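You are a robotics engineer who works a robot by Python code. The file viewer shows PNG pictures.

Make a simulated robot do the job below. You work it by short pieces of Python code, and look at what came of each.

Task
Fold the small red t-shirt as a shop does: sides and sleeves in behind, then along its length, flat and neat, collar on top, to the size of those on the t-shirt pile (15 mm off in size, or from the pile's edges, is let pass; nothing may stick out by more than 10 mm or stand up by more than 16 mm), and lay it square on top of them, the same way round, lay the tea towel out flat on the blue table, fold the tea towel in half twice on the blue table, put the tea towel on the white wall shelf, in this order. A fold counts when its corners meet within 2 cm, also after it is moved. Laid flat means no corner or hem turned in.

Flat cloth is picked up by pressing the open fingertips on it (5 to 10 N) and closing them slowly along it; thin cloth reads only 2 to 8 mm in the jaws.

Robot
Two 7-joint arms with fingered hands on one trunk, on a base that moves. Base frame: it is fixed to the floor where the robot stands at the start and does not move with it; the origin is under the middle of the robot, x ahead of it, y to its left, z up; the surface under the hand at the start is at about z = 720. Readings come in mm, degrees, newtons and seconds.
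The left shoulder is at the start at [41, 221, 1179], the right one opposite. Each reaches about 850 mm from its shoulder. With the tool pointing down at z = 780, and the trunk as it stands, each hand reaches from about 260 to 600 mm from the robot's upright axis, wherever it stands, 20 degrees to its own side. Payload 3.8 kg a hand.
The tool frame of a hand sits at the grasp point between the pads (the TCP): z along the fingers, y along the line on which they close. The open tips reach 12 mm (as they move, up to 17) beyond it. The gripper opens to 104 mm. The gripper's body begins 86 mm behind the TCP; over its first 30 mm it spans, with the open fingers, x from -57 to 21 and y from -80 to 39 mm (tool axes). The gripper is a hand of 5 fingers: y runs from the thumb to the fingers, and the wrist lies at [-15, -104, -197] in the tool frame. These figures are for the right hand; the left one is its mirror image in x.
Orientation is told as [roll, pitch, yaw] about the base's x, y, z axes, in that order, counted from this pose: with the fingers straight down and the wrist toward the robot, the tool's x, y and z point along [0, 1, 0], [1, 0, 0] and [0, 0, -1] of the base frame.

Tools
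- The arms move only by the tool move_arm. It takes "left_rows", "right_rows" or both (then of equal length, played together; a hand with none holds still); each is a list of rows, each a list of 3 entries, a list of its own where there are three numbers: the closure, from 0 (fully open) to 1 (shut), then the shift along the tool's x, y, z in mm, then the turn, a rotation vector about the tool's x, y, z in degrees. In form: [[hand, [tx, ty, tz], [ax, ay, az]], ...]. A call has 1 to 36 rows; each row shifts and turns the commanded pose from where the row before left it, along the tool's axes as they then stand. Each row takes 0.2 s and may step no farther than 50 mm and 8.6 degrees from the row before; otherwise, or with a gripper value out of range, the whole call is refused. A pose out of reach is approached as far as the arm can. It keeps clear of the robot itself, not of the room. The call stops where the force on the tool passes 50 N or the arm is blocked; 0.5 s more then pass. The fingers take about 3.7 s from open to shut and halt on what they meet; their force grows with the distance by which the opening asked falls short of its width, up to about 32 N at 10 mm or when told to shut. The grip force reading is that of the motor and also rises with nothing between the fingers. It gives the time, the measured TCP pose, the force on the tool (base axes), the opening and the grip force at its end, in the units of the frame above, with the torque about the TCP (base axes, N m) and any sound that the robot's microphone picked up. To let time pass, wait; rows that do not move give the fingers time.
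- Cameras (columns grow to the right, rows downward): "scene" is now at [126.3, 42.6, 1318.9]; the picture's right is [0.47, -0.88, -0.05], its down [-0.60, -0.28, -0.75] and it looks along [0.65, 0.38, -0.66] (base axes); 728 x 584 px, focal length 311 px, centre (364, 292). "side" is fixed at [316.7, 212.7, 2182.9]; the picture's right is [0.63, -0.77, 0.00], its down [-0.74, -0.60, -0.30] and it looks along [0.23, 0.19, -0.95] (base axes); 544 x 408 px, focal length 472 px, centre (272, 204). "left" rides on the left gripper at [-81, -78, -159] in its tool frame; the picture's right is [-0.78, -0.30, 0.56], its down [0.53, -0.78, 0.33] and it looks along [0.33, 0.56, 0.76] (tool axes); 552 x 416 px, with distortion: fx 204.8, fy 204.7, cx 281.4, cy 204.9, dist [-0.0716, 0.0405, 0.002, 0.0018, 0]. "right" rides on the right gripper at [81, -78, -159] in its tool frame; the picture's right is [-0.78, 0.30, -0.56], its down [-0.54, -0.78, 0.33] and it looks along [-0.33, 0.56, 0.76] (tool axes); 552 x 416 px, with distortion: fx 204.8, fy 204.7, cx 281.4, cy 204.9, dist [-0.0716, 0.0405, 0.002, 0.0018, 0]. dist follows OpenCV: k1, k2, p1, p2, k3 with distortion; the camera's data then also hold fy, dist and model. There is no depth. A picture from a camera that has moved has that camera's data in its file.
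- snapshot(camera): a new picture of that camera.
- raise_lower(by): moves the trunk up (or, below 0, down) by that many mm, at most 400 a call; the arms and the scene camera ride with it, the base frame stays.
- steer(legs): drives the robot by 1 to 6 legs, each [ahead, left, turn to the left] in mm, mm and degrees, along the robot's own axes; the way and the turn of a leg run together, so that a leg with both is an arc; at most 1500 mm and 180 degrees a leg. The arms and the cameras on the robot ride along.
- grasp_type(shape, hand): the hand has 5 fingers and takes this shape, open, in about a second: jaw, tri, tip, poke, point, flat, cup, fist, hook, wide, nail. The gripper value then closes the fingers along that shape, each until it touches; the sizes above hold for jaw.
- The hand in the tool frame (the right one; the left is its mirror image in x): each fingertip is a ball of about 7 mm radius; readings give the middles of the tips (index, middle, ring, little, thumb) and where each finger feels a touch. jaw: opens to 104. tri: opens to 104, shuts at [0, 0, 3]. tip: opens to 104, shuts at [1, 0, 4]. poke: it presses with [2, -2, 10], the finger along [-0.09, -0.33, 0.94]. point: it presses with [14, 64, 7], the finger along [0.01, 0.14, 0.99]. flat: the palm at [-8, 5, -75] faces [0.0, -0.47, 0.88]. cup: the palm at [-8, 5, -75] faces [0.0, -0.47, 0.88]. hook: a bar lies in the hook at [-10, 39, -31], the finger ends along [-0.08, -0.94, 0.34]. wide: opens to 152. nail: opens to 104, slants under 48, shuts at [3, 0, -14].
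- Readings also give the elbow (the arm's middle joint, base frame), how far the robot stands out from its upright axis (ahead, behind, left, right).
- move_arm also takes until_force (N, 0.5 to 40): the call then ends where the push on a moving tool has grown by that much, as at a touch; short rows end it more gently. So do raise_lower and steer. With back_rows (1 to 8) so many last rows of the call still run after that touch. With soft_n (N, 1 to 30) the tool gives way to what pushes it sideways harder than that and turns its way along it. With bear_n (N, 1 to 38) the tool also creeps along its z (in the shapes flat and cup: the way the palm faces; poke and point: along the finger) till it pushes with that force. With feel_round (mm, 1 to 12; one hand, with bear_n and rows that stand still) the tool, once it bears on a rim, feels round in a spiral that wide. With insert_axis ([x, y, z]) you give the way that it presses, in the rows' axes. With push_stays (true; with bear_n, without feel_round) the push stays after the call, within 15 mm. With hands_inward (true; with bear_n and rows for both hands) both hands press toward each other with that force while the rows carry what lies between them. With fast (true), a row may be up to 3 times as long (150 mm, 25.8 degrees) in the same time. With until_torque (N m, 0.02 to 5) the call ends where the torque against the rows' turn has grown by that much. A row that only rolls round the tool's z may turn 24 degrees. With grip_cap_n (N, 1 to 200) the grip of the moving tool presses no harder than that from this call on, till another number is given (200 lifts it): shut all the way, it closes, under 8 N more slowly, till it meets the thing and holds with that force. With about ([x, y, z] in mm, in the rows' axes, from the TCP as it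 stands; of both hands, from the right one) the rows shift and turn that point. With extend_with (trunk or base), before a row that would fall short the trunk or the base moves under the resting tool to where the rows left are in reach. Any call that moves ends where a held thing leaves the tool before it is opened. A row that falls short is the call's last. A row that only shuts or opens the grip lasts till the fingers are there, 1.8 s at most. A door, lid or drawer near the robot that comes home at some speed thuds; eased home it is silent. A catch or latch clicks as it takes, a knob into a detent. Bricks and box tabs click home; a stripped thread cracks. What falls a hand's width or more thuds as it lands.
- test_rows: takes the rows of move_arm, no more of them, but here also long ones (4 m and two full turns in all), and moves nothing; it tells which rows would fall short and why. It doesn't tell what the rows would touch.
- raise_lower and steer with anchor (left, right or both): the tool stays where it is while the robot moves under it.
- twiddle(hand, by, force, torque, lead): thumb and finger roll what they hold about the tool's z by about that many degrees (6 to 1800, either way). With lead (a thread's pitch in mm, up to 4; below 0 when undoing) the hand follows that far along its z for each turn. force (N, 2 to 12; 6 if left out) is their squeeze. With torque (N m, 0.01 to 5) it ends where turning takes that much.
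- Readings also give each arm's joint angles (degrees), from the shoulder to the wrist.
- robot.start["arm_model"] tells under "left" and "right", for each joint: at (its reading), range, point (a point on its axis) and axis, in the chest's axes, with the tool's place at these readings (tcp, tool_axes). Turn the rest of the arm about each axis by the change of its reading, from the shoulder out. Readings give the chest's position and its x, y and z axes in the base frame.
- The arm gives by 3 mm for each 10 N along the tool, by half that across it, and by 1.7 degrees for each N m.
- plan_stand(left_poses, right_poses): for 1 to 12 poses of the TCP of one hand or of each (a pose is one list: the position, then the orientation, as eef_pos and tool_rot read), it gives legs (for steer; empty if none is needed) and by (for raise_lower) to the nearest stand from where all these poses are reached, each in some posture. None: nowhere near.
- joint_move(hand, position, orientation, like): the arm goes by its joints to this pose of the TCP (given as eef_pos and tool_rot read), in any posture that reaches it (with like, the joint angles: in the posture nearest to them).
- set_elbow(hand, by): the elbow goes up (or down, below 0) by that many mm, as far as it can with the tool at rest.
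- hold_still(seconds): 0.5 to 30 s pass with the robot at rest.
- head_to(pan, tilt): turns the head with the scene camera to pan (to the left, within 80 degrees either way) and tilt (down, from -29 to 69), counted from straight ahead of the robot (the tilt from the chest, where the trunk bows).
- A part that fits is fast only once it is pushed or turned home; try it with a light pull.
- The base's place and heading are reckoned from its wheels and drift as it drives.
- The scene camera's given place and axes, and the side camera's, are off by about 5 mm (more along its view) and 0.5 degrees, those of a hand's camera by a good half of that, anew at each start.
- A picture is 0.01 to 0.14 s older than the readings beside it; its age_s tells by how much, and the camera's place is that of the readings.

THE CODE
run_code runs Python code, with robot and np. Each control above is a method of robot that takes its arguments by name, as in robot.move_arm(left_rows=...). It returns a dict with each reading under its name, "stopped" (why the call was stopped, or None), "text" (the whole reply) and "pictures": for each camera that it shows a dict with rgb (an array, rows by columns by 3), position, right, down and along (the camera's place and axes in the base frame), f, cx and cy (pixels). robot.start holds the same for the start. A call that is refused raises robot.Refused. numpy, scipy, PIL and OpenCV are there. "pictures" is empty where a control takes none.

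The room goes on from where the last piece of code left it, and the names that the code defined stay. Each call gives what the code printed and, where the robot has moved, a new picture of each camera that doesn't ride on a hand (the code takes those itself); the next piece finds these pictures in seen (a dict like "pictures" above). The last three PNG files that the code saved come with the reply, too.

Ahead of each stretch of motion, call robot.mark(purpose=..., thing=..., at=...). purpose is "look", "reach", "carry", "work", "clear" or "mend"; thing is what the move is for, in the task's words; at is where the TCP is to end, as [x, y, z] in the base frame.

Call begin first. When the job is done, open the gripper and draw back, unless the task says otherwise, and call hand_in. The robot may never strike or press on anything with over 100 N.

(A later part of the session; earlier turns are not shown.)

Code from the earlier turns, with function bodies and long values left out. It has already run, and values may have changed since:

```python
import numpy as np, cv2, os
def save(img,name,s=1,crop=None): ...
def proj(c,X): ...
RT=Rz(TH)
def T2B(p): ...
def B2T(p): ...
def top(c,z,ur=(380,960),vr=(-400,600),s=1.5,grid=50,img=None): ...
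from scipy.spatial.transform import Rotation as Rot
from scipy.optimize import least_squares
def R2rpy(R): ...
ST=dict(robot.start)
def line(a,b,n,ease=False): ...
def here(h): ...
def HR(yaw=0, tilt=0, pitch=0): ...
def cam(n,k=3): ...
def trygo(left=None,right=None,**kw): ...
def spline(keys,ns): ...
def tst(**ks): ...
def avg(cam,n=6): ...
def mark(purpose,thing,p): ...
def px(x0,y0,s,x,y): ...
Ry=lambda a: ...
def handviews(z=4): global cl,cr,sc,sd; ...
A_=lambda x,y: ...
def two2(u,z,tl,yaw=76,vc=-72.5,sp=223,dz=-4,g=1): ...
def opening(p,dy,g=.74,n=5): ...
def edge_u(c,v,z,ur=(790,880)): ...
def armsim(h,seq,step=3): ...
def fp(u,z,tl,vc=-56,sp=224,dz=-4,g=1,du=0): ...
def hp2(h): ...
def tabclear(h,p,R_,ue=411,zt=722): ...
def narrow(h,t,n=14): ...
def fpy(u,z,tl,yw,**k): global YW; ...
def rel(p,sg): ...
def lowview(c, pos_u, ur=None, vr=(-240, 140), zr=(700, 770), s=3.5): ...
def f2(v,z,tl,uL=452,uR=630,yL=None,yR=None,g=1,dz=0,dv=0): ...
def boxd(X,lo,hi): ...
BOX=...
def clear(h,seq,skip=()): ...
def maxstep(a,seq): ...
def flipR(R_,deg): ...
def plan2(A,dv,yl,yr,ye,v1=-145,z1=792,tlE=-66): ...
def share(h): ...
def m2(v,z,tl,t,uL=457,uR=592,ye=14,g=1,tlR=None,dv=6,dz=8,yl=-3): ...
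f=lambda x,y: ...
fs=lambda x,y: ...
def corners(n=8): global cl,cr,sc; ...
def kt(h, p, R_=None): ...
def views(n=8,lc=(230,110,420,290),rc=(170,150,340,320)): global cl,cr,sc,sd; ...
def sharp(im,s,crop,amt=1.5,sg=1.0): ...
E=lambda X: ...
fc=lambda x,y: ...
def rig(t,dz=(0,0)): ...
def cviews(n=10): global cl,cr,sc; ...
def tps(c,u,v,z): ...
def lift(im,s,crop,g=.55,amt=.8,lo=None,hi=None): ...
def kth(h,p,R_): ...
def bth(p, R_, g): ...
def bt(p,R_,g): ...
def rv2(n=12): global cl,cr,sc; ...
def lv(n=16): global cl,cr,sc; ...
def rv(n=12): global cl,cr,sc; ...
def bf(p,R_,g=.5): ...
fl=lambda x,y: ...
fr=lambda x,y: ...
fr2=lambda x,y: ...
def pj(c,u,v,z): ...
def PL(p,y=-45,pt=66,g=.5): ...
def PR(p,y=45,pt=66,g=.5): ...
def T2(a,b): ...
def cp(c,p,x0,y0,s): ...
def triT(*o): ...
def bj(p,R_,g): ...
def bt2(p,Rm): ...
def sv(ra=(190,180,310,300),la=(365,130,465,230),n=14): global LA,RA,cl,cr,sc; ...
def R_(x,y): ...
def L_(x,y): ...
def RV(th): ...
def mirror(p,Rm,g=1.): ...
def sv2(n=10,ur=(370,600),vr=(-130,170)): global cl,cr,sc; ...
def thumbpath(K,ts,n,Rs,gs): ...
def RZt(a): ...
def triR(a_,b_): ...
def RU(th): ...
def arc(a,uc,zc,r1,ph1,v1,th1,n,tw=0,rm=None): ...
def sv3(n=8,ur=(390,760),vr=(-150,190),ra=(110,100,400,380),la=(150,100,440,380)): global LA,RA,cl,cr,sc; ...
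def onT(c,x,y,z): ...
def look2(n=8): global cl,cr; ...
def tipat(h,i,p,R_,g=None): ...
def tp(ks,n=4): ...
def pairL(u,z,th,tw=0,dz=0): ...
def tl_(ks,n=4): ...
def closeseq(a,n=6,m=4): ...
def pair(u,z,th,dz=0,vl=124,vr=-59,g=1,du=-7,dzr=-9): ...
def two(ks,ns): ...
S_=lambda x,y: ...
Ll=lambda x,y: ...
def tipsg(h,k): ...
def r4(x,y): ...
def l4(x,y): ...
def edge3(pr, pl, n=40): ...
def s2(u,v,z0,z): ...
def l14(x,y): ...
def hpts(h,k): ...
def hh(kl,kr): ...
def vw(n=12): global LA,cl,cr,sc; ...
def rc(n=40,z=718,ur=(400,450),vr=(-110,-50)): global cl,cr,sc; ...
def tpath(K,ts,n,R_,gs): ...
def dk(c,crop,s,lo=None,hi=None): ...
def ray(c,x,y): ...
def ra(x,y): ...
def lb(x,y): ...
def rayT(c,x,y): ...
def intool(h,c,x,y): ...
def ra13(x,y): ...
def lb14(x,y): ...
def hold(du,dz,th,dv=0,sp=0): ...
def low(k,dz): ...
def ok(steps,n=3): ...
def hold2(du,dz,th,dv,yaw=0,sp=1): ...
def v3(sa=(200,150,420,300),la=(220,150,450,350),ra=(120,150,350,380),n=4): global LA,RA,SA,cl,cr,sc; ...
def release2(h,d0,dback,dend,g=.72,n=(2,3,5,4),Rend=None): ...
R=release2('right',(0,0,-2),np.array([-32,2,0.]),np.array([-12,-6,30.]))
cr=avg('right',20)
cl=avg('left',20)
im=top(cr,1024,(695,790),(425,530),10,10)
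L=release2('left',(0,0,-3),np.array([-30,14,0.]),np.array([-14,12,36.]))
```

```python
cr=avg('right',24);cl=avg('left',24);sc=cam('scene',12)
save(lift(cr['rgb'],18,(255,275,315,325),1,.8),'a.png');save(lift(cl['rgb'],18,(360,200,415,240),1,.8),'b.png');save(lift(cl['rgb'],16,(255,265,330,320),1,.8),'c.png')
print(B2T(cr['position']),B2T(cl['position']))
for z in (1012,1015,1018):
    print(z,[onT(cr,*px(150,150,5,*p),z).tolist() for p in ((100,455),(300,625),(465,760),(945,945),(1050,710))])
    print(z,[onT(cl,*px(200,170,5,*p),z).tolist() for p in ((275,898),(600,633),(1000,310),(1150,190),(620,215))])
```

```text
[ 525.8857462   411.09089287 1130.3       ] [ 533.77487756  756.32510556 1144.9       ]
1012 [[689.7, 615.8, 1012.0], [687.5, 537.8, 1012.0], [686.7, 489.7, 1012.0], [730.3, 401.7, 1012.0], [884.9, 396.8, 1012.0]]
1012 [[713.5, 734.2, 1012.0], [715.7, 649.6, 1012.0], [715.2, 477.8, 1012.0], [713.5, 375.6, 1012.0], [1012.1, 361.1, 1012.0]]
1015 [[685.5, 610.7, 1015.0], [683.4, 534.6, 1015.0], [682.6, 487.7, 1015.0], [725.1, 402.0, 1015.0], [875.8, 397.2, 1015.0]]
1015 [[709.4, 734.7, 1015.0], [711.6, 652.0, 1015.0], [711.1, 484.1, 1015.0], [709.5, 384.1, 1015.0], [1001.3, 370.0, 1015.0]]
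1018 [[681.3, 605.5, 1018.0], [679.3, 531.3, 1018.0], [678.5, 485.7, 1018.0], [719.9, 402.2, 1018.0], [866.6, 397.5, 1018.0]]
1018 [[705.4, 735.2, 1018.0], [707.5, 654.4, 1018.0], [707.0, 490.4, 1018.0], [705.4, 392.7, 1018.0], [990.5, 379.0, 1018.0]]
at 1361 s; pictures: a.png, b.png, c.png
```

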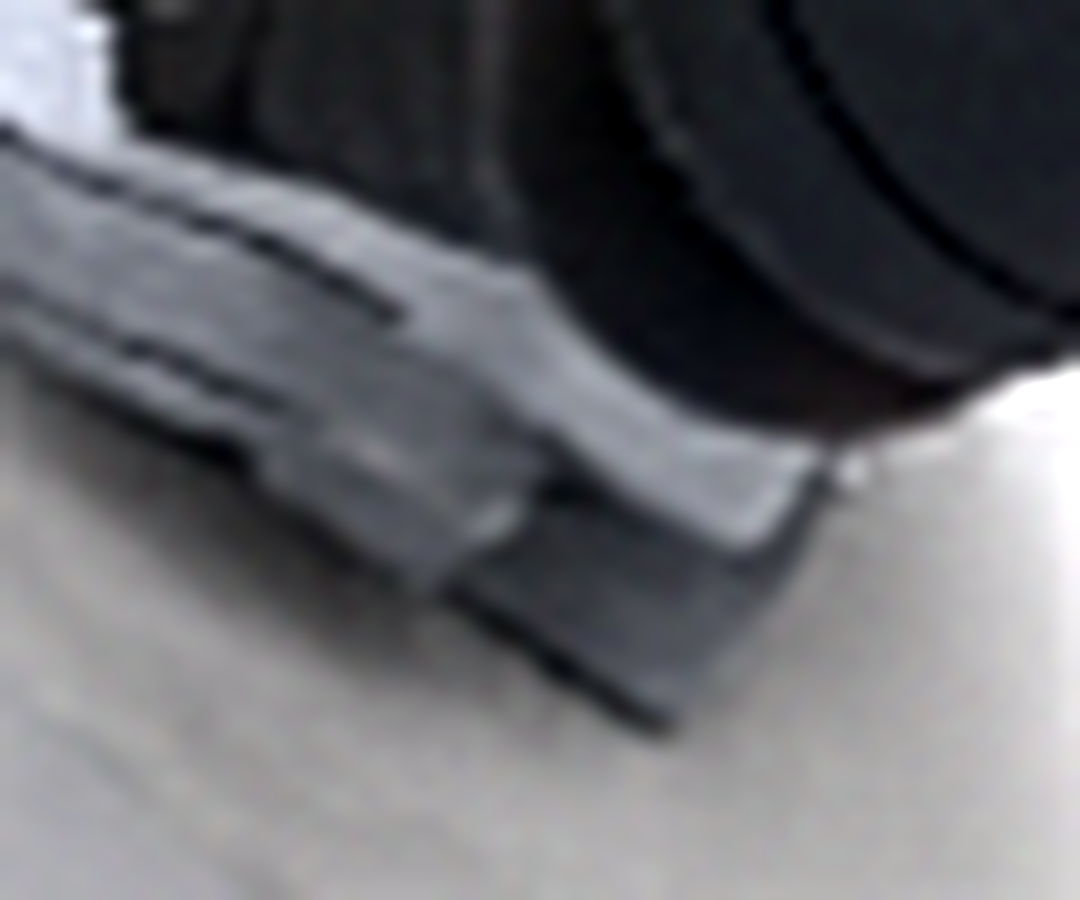

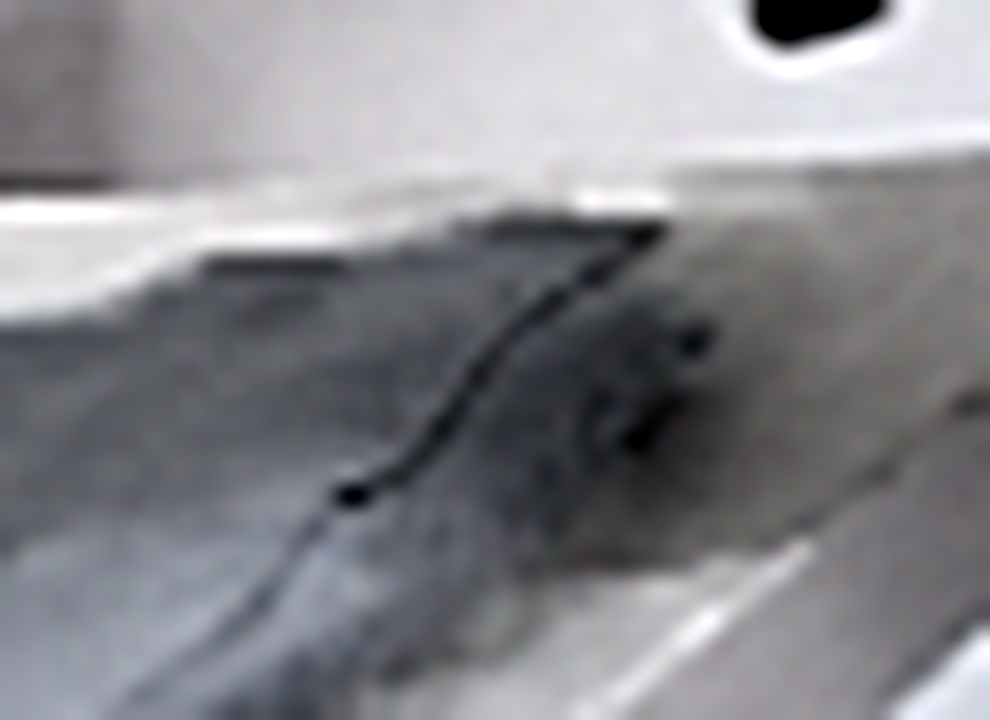

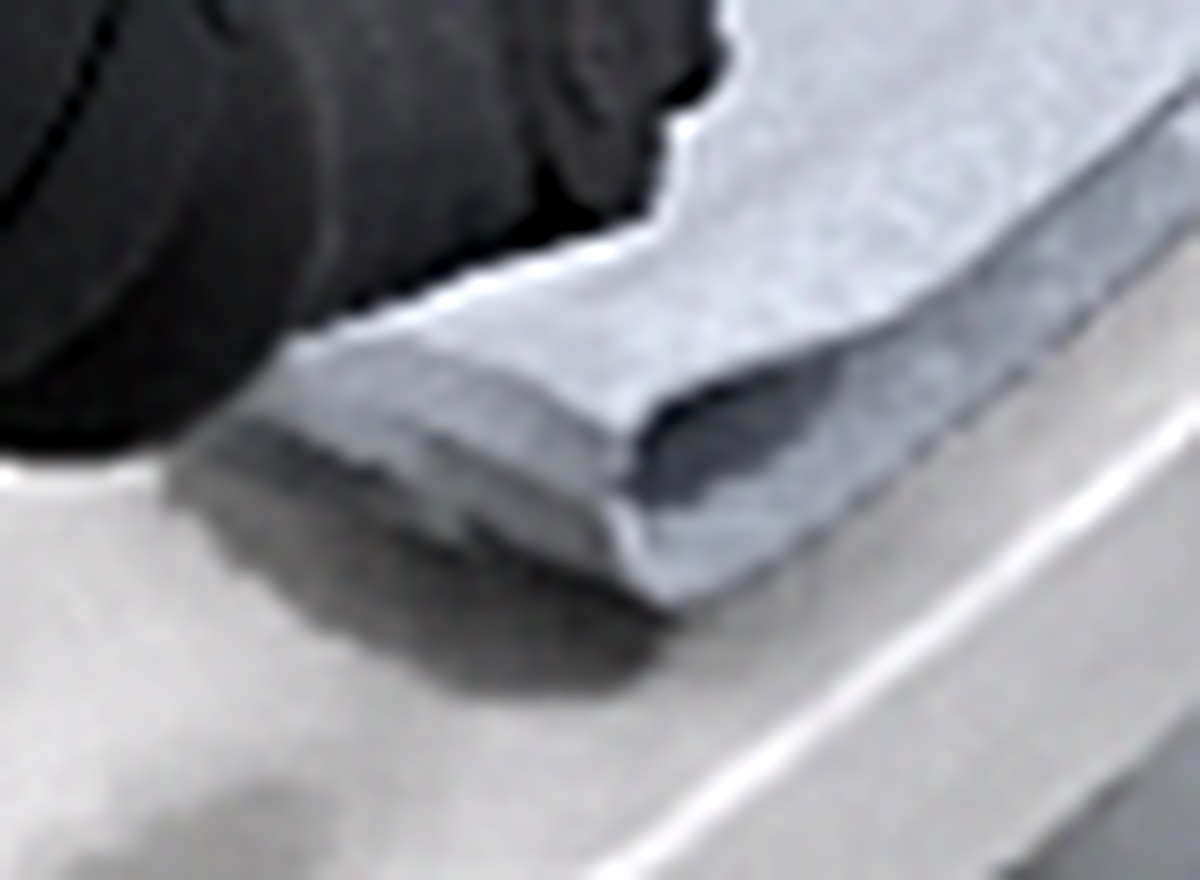

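```python
def seg_pts(c,A,B,n=25,hw=5):
    # strongest edge across the projected segment
    g=cv2.GaussianBlur(c['rgb'].astype(np.float32).mean(2),(0,0),.6);out=[]
    from scipy.ndimage import map_coordinates as mc
    for t in np.linspace(0,1,n):
        P=np.array(A,float)*(1-t)+np.array(B,float)*t;p=proj(c,T2B(P));q=proj(c,T2B(P+(np.array(B,float)-A)*1e-3));d=(q-p)/np.linalg.norm(q-p);nn=np.array([-d[1],d[0]])
        s=np.arange(-hw,hw+.01,.1);v=mc(g,[p[1]+s*nn[1],p[0]+s*nn[0]],order=3);gr=np.abs(np.gradient(v));i=gr.argmax();out.append((p+s[i]*nn,gr[i]))
    return out
def show_lines(c,name,crop,s):
    im=lift(c['rgb'],s,crop,1,.5).copy()
    for A,B in (((697,406,1018),(697,768,1018)),((697,406,1000),(697,768,1000)),((697,406,1018),(962,404,1018)),((697,768,1018),(962,767,1018)),((962,404,1018),(962,767,1018))):
        for t in np.linspace(0,1,40):
            p=proj(c,T2B(np.array(A)*(1-t)+np.array(B)*t))
            if np.isfinite(p).all(): cv2.circle(im,(int((p[0]-crop[0]+.5)*s),int((p[1]-crop[1]+.5)*s)),1,(255,0,0),-1)
    save(im,name)
show_lines(cr,'a.png',(90,170,400,400),4);show_lines(cl,'b.png',(160,180,460,410),4)
```

```text
at 1361 s; pictures: a.png, b.png
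```

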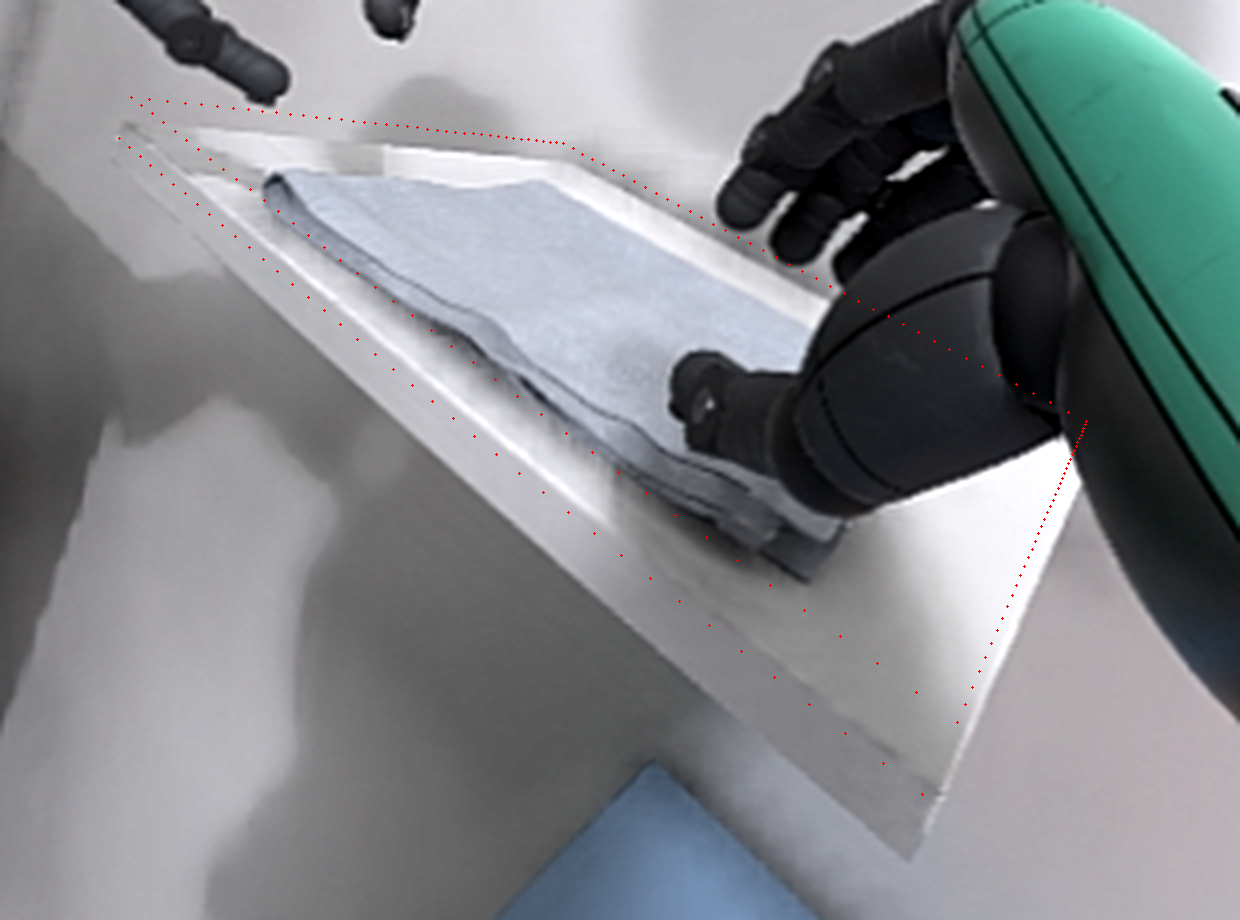

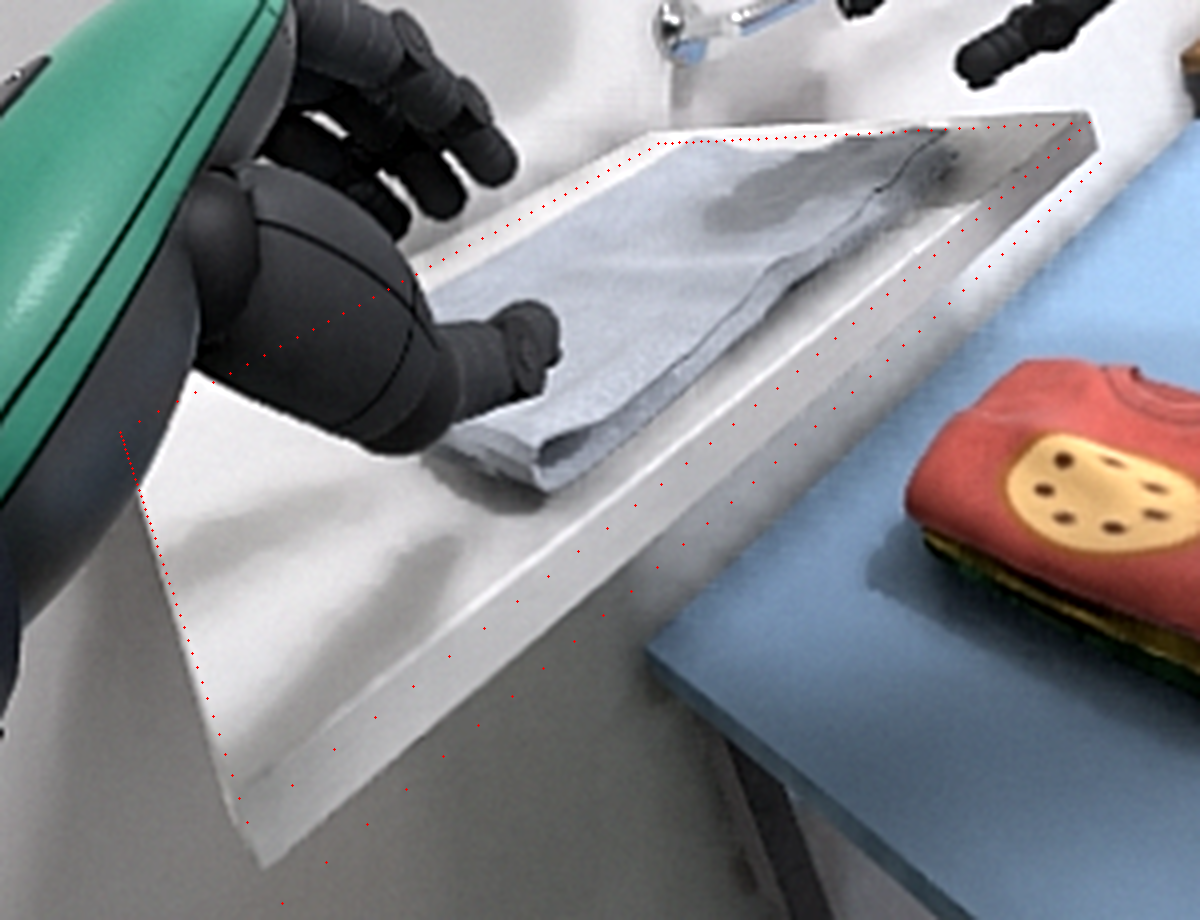

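```python
SH={'NR':(697,406,1018),'NL':(697,768,1018),'FR':(962,404,1018),'FL':(962,767,1018),'NRb':(697,406,1000),'NLb':(697,768,1000)}
def adj(c,x):
    c=dict(c);Q=Rot.from_rotvec(np.radians(x[3:])).as_matrix();c['position']=np.array(c['position'])+x[:3]
    for k in ('right','down','along'): c[k]=Q@np.array(c[k])
    return c
def fitcam(c,pts,lns):
    def f(x):
        cc=adj(c,x);o=[]
        for n,p in pts: o+=list((proj(cc,T2B(np.array(SH[n],float)))-p)/.7)
        for (a,b),p in lns:
            A,B=T2B(np.array(SH[a],float)),T2B(np.array(SH[b],float));oo,d=ray(cc,*p);nn=np.cross(A-oo,B-oo);nn/=np.linalg.norm(nn);o.append(nn@d*205/.5)
        return np.r_[o,x[:3]/8,x[3:]/1.]
    s=least_squares(f,np.zeros(6));print(s.x.round(1),np.abs(s.fun).max().round(1));return adj(c,s.x)
a_=lambda x,y:px(90,170,4,x,y);b_=lambda x,y:px(160,180,4,x,y)
crf=fitcam(cr,[('NL',a_(127,123)),('NR',a_(943,793)),('NRb',a_(912,860)),('FL',a_(562,161))],[(('NL','NR'),a_(600,520)),(('NLb','NRb'),a_(400,422)),(('NLb','NRb'),a_(700,682)),(('NR','FR'),a_(1080,485)),(('NR','FR'),a_(1000,668)),(('NL','FL'),a_(400,147)),(('FL','FR'),a_(825,298))])
clf=fitcam(cl,[('NR',b_(1088,112)),('NRb',b_(1098,146)),('FR',b_(652,132)),('NL',b_(232,798)),('NLb',b_(263,867))],[(('NL','NR'),b_(500,590)),(('NL','NR'),b_(800,354)),(('NL','FL'),b_(140,492)),(('FL','FR'),b_(420,262))])
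ra=lambda x,y:px(255,275,18,x,y);lb=lambda x,y:px(360,200,18,x,y);lc=lambda x,y:px(255,265,16,x,y)
for nm,p in (('L1',(672,730)),('L2',(425,592)),('L3',(495,535)),('L4',(745,548))):
    print(nm,[onT(crf,*ra(*p),z).tolist() for z in (1020,1024,1028,1032)])
    for q in ((665,228),(705,335),(690,400)): print('    ',q,triT((crf,*ra(*p)),(clf,*lb(*q))))
print('left ends',[triT((crf,*px(150,150,5,*p)),(clf,*lc(*q))) for p,q in (((48,316),(640,430)),((30,335),(605,500)),((33,360),(675,615)))])
print([onT(clf,*lc(*q),z).tolist() for q,z in (((165,490),1018),((460,695),1018),((620,700),1018),((670,640),1018))])
```

```text
[ 7.2  2.1 10.3  0.1  0.6  1. ] 1.6
[-1.  -3.1 -3.2  0.   0.4  0.6] 2.7
L1 [[724.2, 452.4, 1020.0], [717.8, 451.1, 1024.0], [711.5, 449.7, 1028.0], [705.2, 448.3, 1032.0]]
     (665, 228) (array([ 725. ,  452.2, 1025.3]), [4.9, 4.9])
     (705, 335) (array([ 726.3,  452.9, 1019. ]), [0.3, 0.3])
     (690, 400) (array([ 729.7,  453.9, 1014.6]), [1.5, 1.5])
L2 [[720.9, 467.5, 1020.0], [714.7, 465.7, 1024.0], [708.5, 463.8, 1028.0], [702.3, 461.9, 1032.0]]
     (665, 228) (array([ 716.1,  465.4, 1029.7]), [5.5, 5.5])
     (705, 335) (array([ 717.2,  466.3, 1023.8]), [1.1, 1.1])
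     (690, 400) (array([ 720.4,  467.5, 1019.7]), [0.6, 0.6])
L3 [[729.8, 467.7, 1020.0], [723.3, 465.8, 1024.0], [716.8, 463.9, 1028.0], [710.3, 462.0, 1032.0]]
     (665, 228) (array([ 718.3,  463.9, 1031. ]), [3.3, 3.3])
     (705, 335) (array([ 719.3,  464.8, 1025.1]), [1.2, 1.2])
     (690, 400) (array([ 722.4,  466. , 1021.1]), [2.9, 2.9])
L4 [[744.6, 457.2, 1020.0], [737.6, 455.7, 1024.0], [730.6, 454.2, 1028.0], [723.6, 452.6, 1032.0]]
     (665, 228) (array([ 726.9,  453.4, 1030. ]), [0.1, 0.1])
     (705, 335) (array([ 727.8,  454.3, 1024. ]), [4.8, 4.8])
     (690, 400) (array([ 731.2,  455.3, 1019.9]), [6.7, 6.7])
left ends [(array([ 707.1,  678.3, 1034.8]), [0.4, 0.4]), (array([ 707. ,  681.6, 1029.5]), [2.0, 2.0]), (array([ 708.2,  679.9, 1021.1]), [0.5, 0.5])]
[[764.7, 691.8, 1018.0], [720.6, 690.9, 1018.0], [710.1, 684.8, 1018.0], [711.9, 679.4, 1018.0]]
at 1361 s; pictures: none, as the robot has not moved
```

```python
cl2=avg('left',40);clf['rgb']=cl2['rgb']
im=lift(cl2['rgb'],20,(258,275,312,315),.8,1.2,40,170);save(im,'a.png')
im=top(clf,1021,(695,780),(640,720),12,10);save(lift(im,1,(0,0,im.shape[1],im.shape[0]),.9,0),'b.png')
save(lift(cr['rgb'],12,(145,200,240,280),1,.8),'c.png')
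for q in ((465,540),(420,430),(250,420),(385,470)):
    print(q,[onT(clf,*lc(*q),z).tolist() for z in (1019,1022,1025)])
```

```text
(465, 540) [[733.6, 682.0, 1019.0], [728.6, 683.8, 1022.0], [723.7, 685.6, 1025.0]]
(420, 430) [[749.2, 676.6, 1019.0], [743.9, 678.5, 1022.0], [738.6, 680.4, 1025.0]]
(250, 420) [[764.7, 683.6, 1019.0], [759.0, 685.3, 1022.0], [753.3, 687.0, 1025.0]]
(385, 470) [[747.3, 680.9, 1019.0], [742.0, 682.7, 1022.0], [736.7, 684.5, 1025.0]]
at 1361 s; pictures: a.png, b.png, c.png
```

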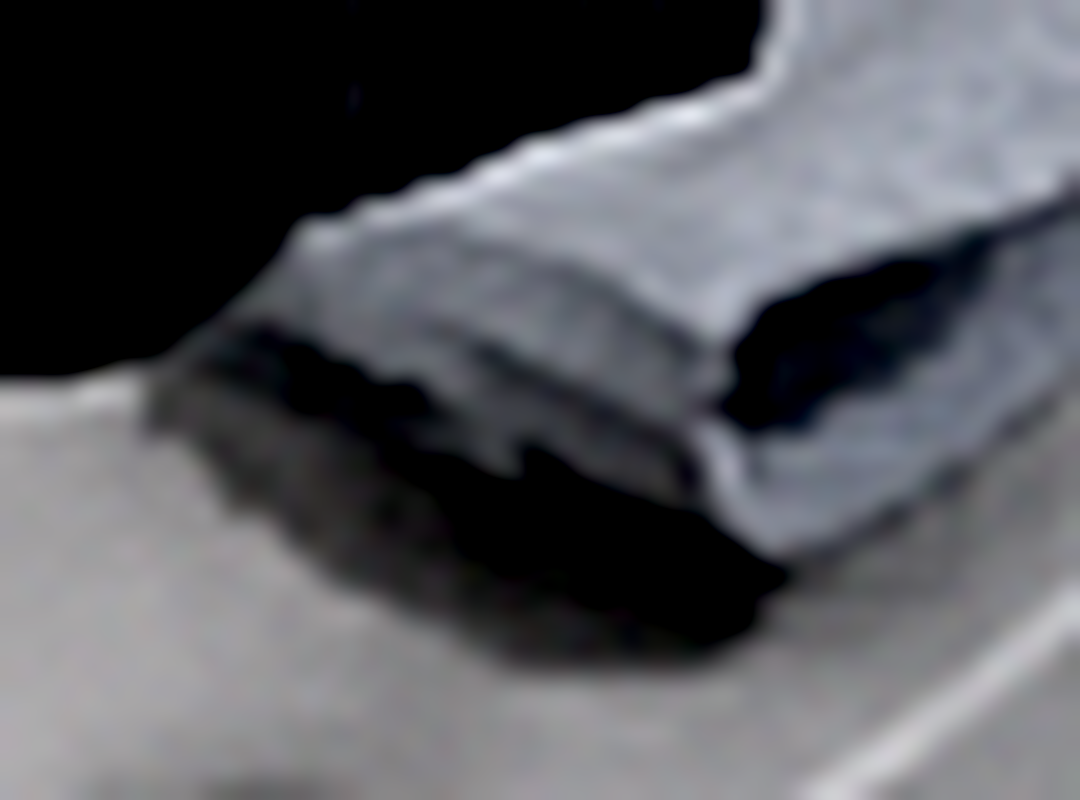

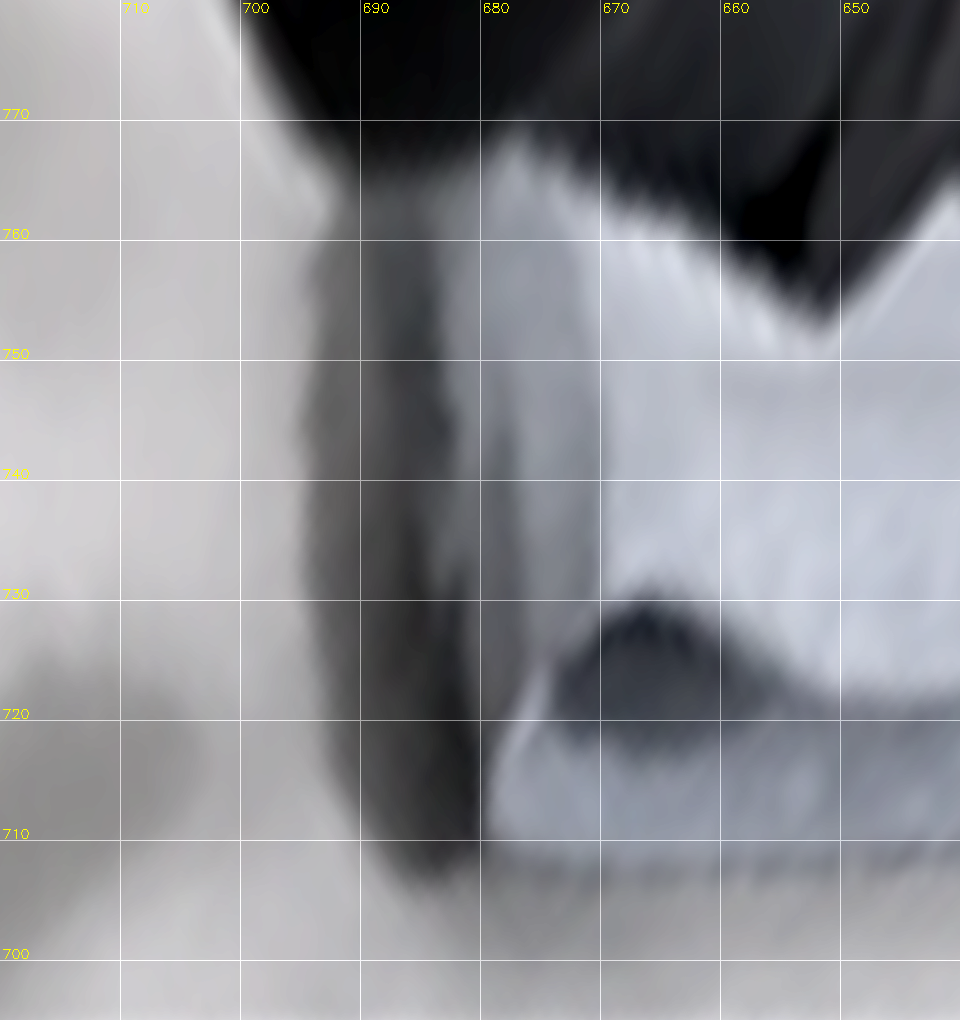

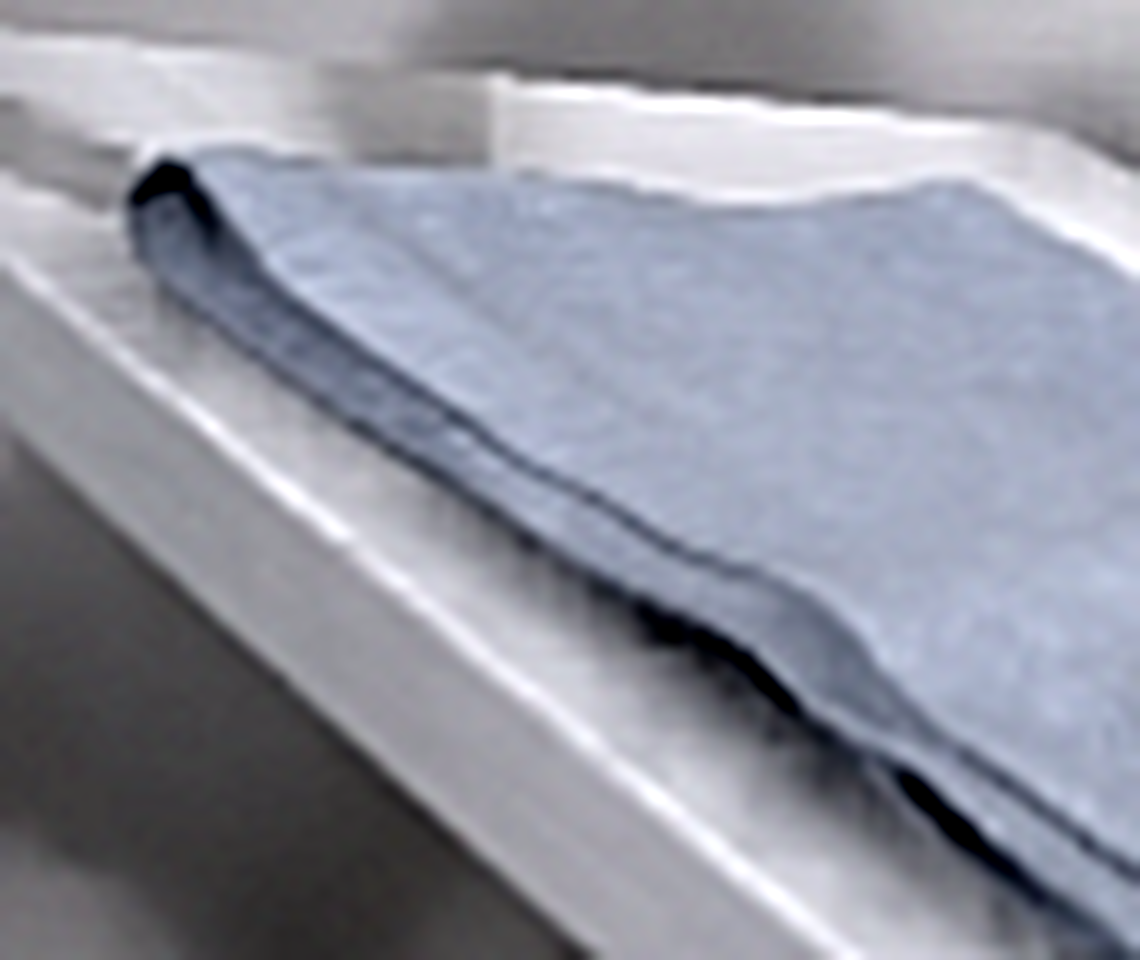

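```python
print(B2T(ST['chest position']))
def campose(h,k): return k[0]+k[1]@np.array([81 if h=='right' else -81,-78,-159.])
for yaw,pit,camp in ((-60,78,(600,790,1052)),(-60,78,(580,790,1052)),(-50,78,(590,780,1052)),(-70,78,(590,800,1052)),(-70,78,(570,800,1052)),(-40,78,(600,780,1052)),(-30,78,(620,780,1052)),(-20,78,(630,780,1052))):
    R_=HR(yaw,0,pit);p=np.array(camp)-R_@np.array([-81,-78,-159.]);k=(p,R_,.72)
    print(yaw,pit,p.round(),clear('left',[k])['shelf'],tst(left=[k])[:110])
```

```text
[ 115.77057788  437.49465617 1379.9       ]
-60 78 [ 756.  682. 1095.] (21, 0, 9) left hand would fall short: row 4 (row 4: the arm is stretched; short by 12.0 mm and 6.0 degrees; the last pos
-60 78 [ 736.  682. 1095.] (22, 0, 9) left hand would fall short: row 4 (row 4: the arm is stretched; short by 4.0 mm and 3.0 degrees; the last pose
-50 78 [ 762.  701. 1095.] (21, 0, 8) left hand would fall short: row 4 (row 4: the arm is stretched; short by 5.0 mm and 2.0 degrees; the last pose
-70 78 [ 725.  666. 1095.] (18, 0, 9) left hand would fall short: row 4 (row 4: the arm is stretched; short by 6.0 mm and 8.0 degrees; the last pose
-70 78 [ 705.  666. 1095.] (21, 0, 9) left hand would fall short: row 4 (row 4: the arm is stretched; short by 1.0 mm and 4.0 degrees; the last pose
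-40 78 [ 784.  732. 1095.] (26, 0, 8) left hand would fall short: row 4 (row 4: the arm is stretched; short by 5.0 mm and 1.0 degrees; the last pose
-30 78 [ 809.  764. 1095.] (30, 0, 7) left hand would fall short: row 4 (row 4: the arm is stretched; short by 8.0 mm and 2.0 degrees; the last pose
-20 78 [ 819.  797. 1095.] (44, 0, 7) every row is in reach
at 1361 s; pictures: scene, side
```

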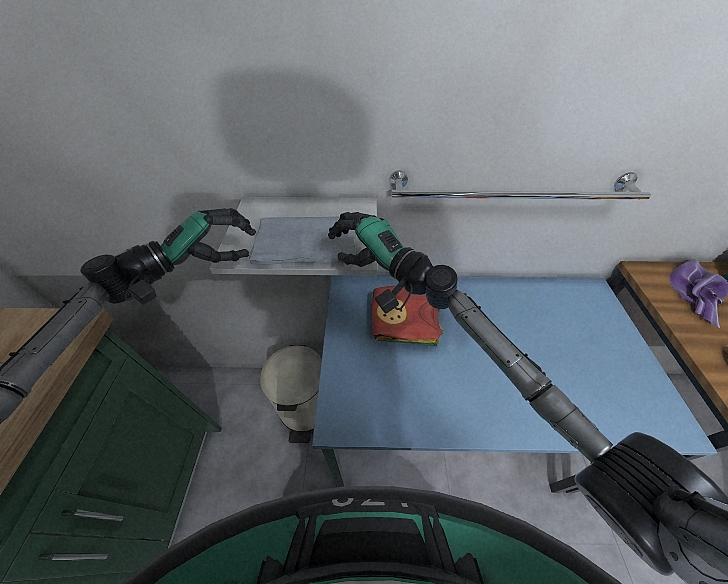

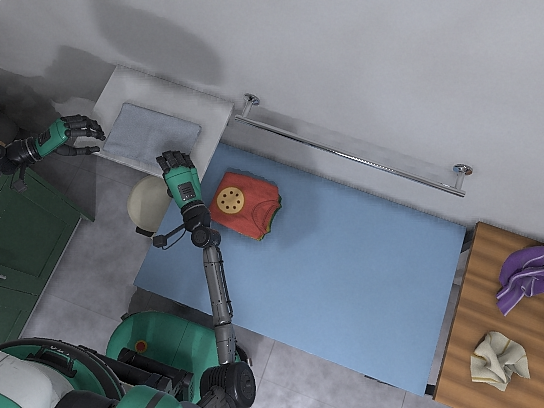

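```python
def camof(h,k):
    c=dict(cl if h=='left' else cr);s=-1 if h=='left' else 1;Rn=here(h)[1]
    Q=RT@k[1]@Rn.T@RT.T
    for n in ('right','down','along'): c[n]=Q@np.array(c[n])
    c['position']=T2B(campose(h,k));return c
def occl(h,k,X):
    A,ra_=hpts(h,k);o=campose(h,k);keep=[i for i in range(len(A)) if i not in (12,13)];A=A[keep];ra_=ra_[keep]
    d=X-o;t=np.clip((A-o)@d/(d@d),0,1);return (np.linalg.norm(o+t[:,None]*d-A,axis=1)-ra_).min()
BOX['towel']=((703,445,1018),(872,690,1037))
rng=np.random.default_rng(0);a=here('left');X=np.array([718,682,1024.]);res=[]
shl=np.array([116,659,1380.])
for i in range(30000):
    Q=Rot.from_rotvec(np.radians(rng.normal(0,22,3))).as_matrix();R_=Q@a[1]
    cp=np.array([rng.uniform(590,700),rng.uniform(750,840),rng.uniform(1035,1062)]);k=(cp-R_@np.array([-81,-78,-159.]),R_,.72)
    d=X-cp;az=np.degrees(np.arctan2(-d[1],d[0]));D=np.linalg.norm(d)
    w=k[0]+R_@np.array([15,-104,-197.]);rr=np.linalg.norm(w-shl)
    if az<45 or D>165 or rr>655: continue
    p=proj(camof('left',k),T2B(X))
    if not(np.isfinite(p).all() and 70<p[0]<480 and 60<p[1]<370): continue
    A,ra_=hpts('left',k)
    if min((boxd(A,*BOX[n])-ra_).min() for n in ('shelf','towel'))<14 or occl('left',k,X)<6: continue
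    res.append((np.degrees(Rot.from_matrix(Q).magnitude())+np.linalg.norm(k[0]-a[0])/4+D/4-az/2,k,az,D,rr,p,cp))
res.sort(key=lambda x:x[0]);print(len(res),np.linalg.norm(a[0]+a[1]@np.array([15,-104,-197.])-shl))
for x in res[:8]: print(round(x[0]),x[1][0].round(),R2rpy(x[1][1]).round(),round(x[2]),round(x[3]),round(x[4]),x[5].round(),x[6].round(),tst(left=[x[1]])[:90])
```

```text
93 559.0279124731021
75 [ 811.  722. 1073.] [ 33. -58. -69.] 46 137 654 [416. 209.] [ 625.  778. 1054.] every row is in reach
76 [ 809.  708. 1065.] [ 34. -50. -75.] 48 139 654 [395. 202.] [ 629.  782. 1061.] every row is in reach
78 [ 827.  704. 1059.] [ 35. -46. -72.] 47 119 652 [404. 190.] [ 642.  764. 1062.] every row is in reach
78 [ 842.  728. 1070.] [ 35. -54. -63.] 49 107 654 [463. 176.] [ 651.  759. 1056.] every row is in reach
81 [ 817.  747. 1066.] [ 29. -55. -58.] 45 138 638 [436. 182.] [ 624.  777. 1061.] every row is in reach
82 [ 819.  736. 1093.] [ 44. -66. -73.] 46 123 655 [467. 208.] [ 633.  769. 1046.] every row is in reach
82 [ 789.  709. 1095.] [ 52. -55. -92.] 46 148 649 [409. 226.] [ 617.  787. 1051.] every row is in reach
82 [ 819.  737. 1067.] [ 36. -51. -68.] 49 138 647 [423. 173.] [ 630.  783. 1058.] every row is in reach
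at 1361 s; pictures: scene, side
```

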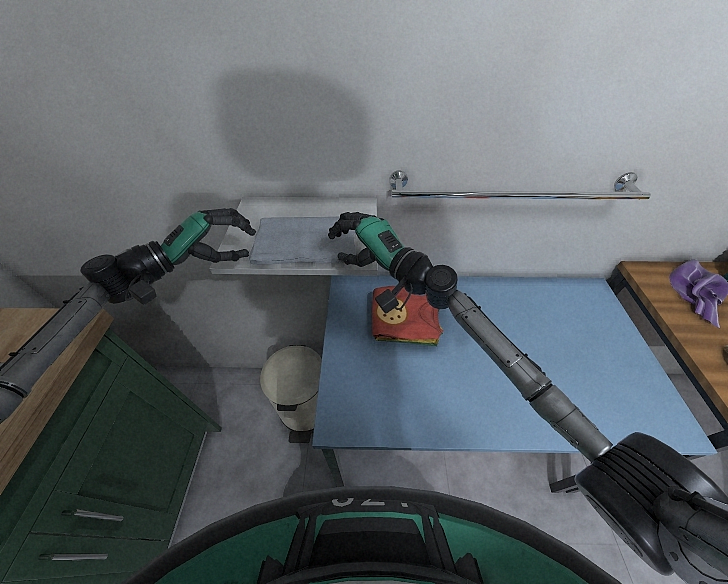

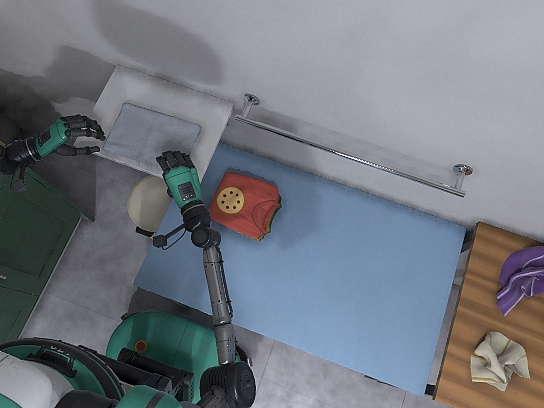

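```python
k=res[5][1];a=here('left')
cl_old=clf
L=line(a,k,10,True);print(maxstep(a,L),min(min((boxd(hpts('left',q)[0],*BOX[n])-hpts('left',q)[1]).min() for n in ('shelf','towel')) for q in L))
mark('look','tea towel: left corners',k[0])
r=trygo(left=L)
cl=avg('left',24)
show_lines(cl,'a.png',(0,0,552,416),2)
p=proj(cl,T2B(X)).round().astype(int);print(p)
LB=(p[0]-60,p[1]-50,min(p[0]+60,552),p[1]+50);save(lift(cl['rgb'],10,LB,.8,.8),'b.png');print(LB)
```

```text
(np.float64(17.1), np.float64(5.2)) 26.40744099689823
t 1363.2 stopped None
  left T [ 817.7  735.2 1095.3] rpyT [ 45.5 -65.5 -74.6] F [ 0.7 -2.7  0.5] w 29.6 gf 0.1 q [  53.   20.   -5.    7.  140.  -74. -145.] elb [ 391.  759. 1238.]
  right T [ 698.5  484.2 1075.8] rpyT [ 22.3 -50.   27.3] F [-0.4  0.   0.1] w 28.1 gf 0.2 q [ 19.  17. -34.  86.  97. -14. -59.] elb [ 272.  150. 1118.]
[465 212]
(np.int64(405), np.int64(162), np.int64(525), np.int64(262))
at 1363 s; pictures: scene, side, a.png, b.png
```

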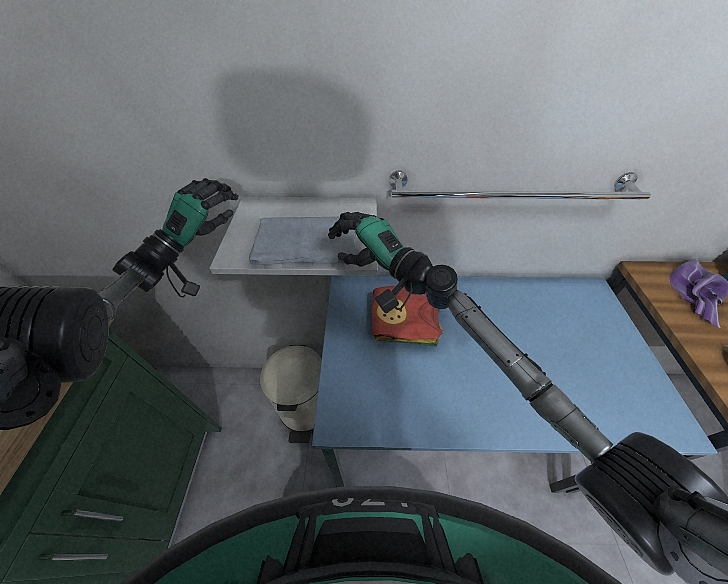

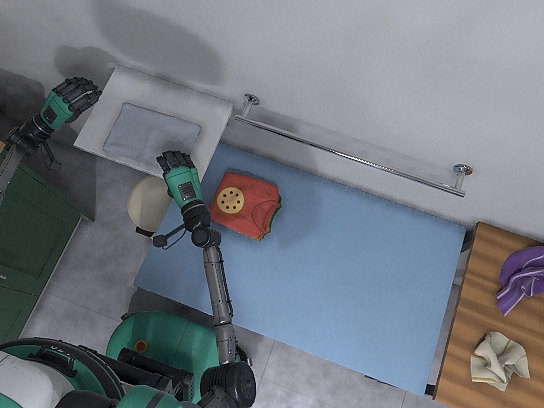

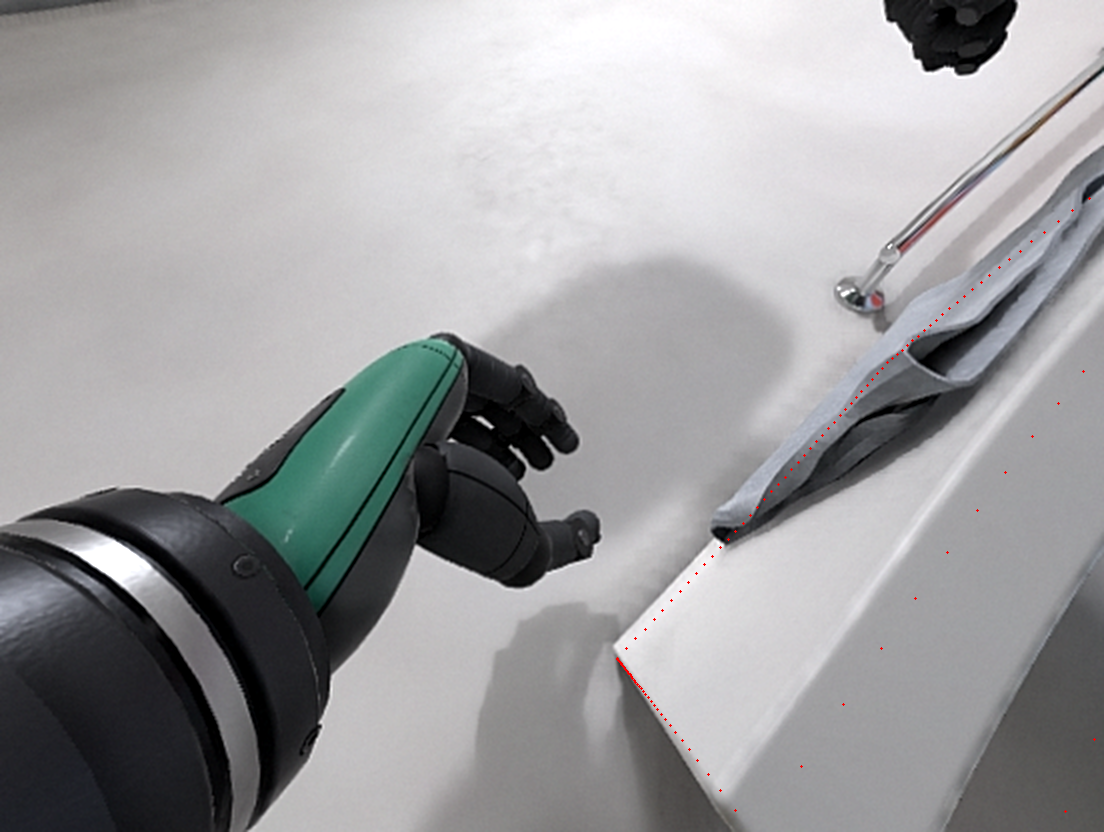

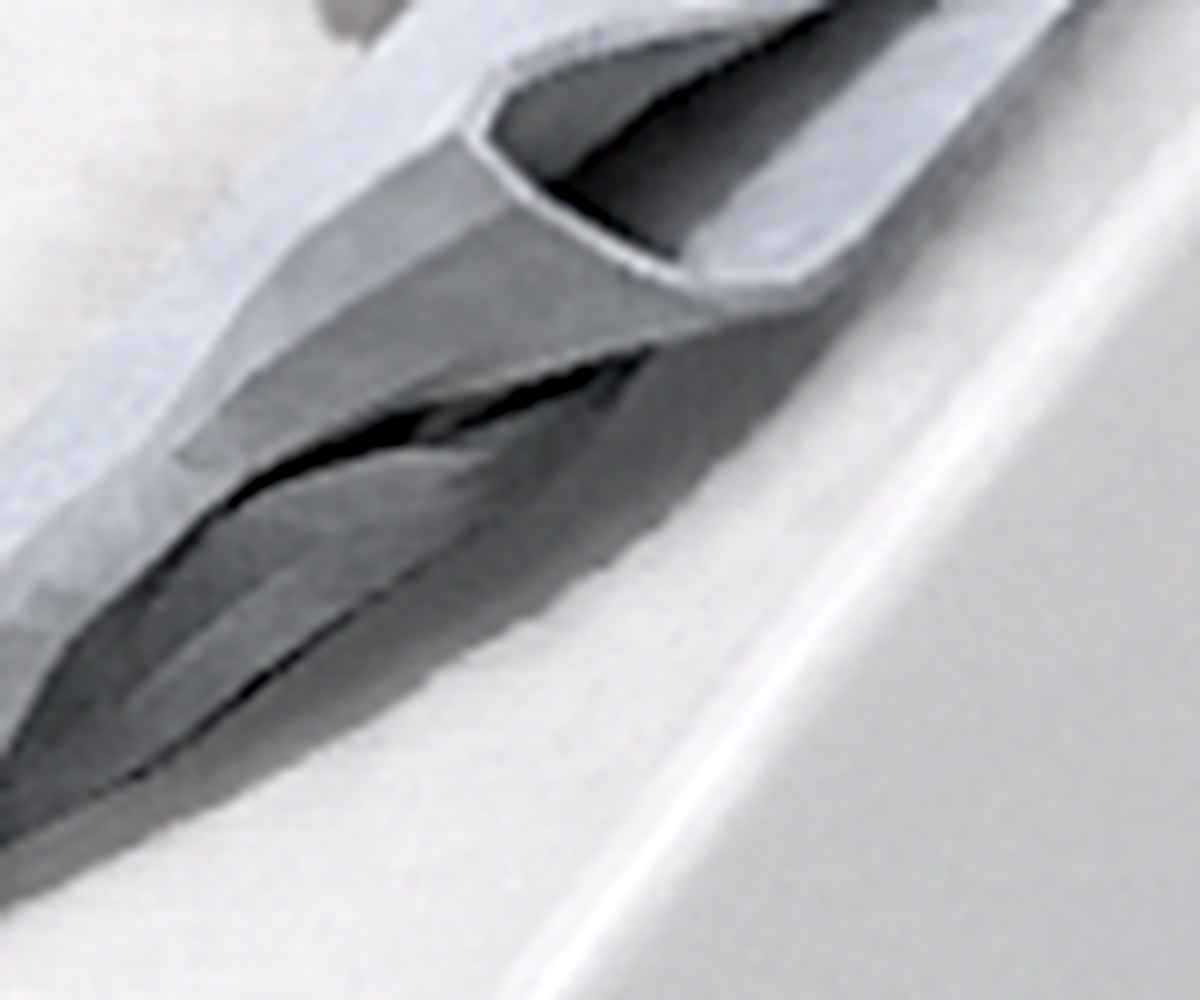

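```python
c_=lambda x,y:px(0,0,2,x,y);d_=lambda x,y:px(405,162,10,x,y)
clg=fitcam(cl,[('FL',c_(614,648)),('NL',c_(721,803))],[(('NL','NR'),d_(555,990)),(('NL','NR'),d_(880,555)),(('NL','NR'),d_(1200,155)),(('NLb','NRb'),c_(945,825)),(('NLb','NRb'),c_(1104,553)),(('FL','FR'),c_(700,558))])
print(B2T(clg['position']))
la2=lambda x,y:px(258,275,20,x,y)
for nm,q,p in (('top upper',(715,345),(470,130)),('top mid',(700,415),(525,200)),('top mid',(700,415),(600,240)),('top low',(715,500),(700,295)),('top low2',(775,560),(805,290)),('bot',(510,470),(495,458)),('bot',(510,470),(480,510)),('bot',(510,470),(610,405))):
    print(nm,triT((cl_old,*la2(*q)),(clg,*d_(*p))))
for p in ((495,458),(480,520),(610,405),(650,350),(380,600),(140,775)): print(p,[onT(clg,*d_(*p),z).tolist() for z in (1018.5,1020,1022,1024)])
LB=(430,175,500,240);save(lift(cl['rgb'],17,LB,.8,1.0,25,130),'b.png')
im=lift(cl_old['rgb'],20,(258,275,312,315),.6,1.0,15,150);save(im,'a.png')
```

```text
[-4.7 -4.  -1.3  0.4  0.7  0.9] 1.4
[ 626.31255455  765.45367986 1045.02807301]
top upper (array([ 701.1,  681.3, 1037.3]), [1.2, 1.2])
top mid (array([ 701.4,  683.1, 1034.2]), [1.5, 1.5])
top mid (array([ 703.6,  681.5, 1031.6]), [2.6, 2.6])
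top low (array([ 702.2,  682.9, 1028.2]), [2.7, 2.7])
top low2 (array([ 699.4,  682.6, 1026. ]), [2.2, 2.2])
bot (array([ 711.7,  687.8, 1028.8]), [3.9, 3.9])
bot (array([ 715.8,  686.5, 1026.7]), [3.5, 3.5])
bot (array([ 706.5,  688.7, 1029.8]), [5.8, 5.8])
(495, 458) [[743.3, 654.0, 1018.5], [736.6, 660.3, 1020.0], [727.8, 668.7, 1022.0], [719.0, 677.1, 1024.0]]
(480, 520) [[737.3, 664.1, 1018.5], [731.0, 669.8, 1020.0], [722.6, 677.5, 1022.0], [714.2, 685.1, 1024.0]]
(610, 405) [[731.5, 657.5, 1018.5], [725.6, 663.6, 1020.0], [717.7, 671.7, 1022.0], [709.7, 679.9, 1024.0]]
(650, 350) [[732.2, 651.8, 1018.5], [726.2, 658.2, 1020.0], [718.2, 666.8, 1022.0], [710.3, 675.3, 1024.0]]
(380, 600) [[743.3, 667.8, 1018.5], [736.6, 673.3, 1020.0], [727.8, 680.7, 1022.0], [719.0, 688.0, 1024.0]]
(140, 775) [[763.3, 674.5, 1018.5], [755.5, 679.6, 1020.0], [745.2, 686.5, 1022.0], [734.9, 693.3, 1024.0]]
at 1363 s; pictures: b.png, a.png
```

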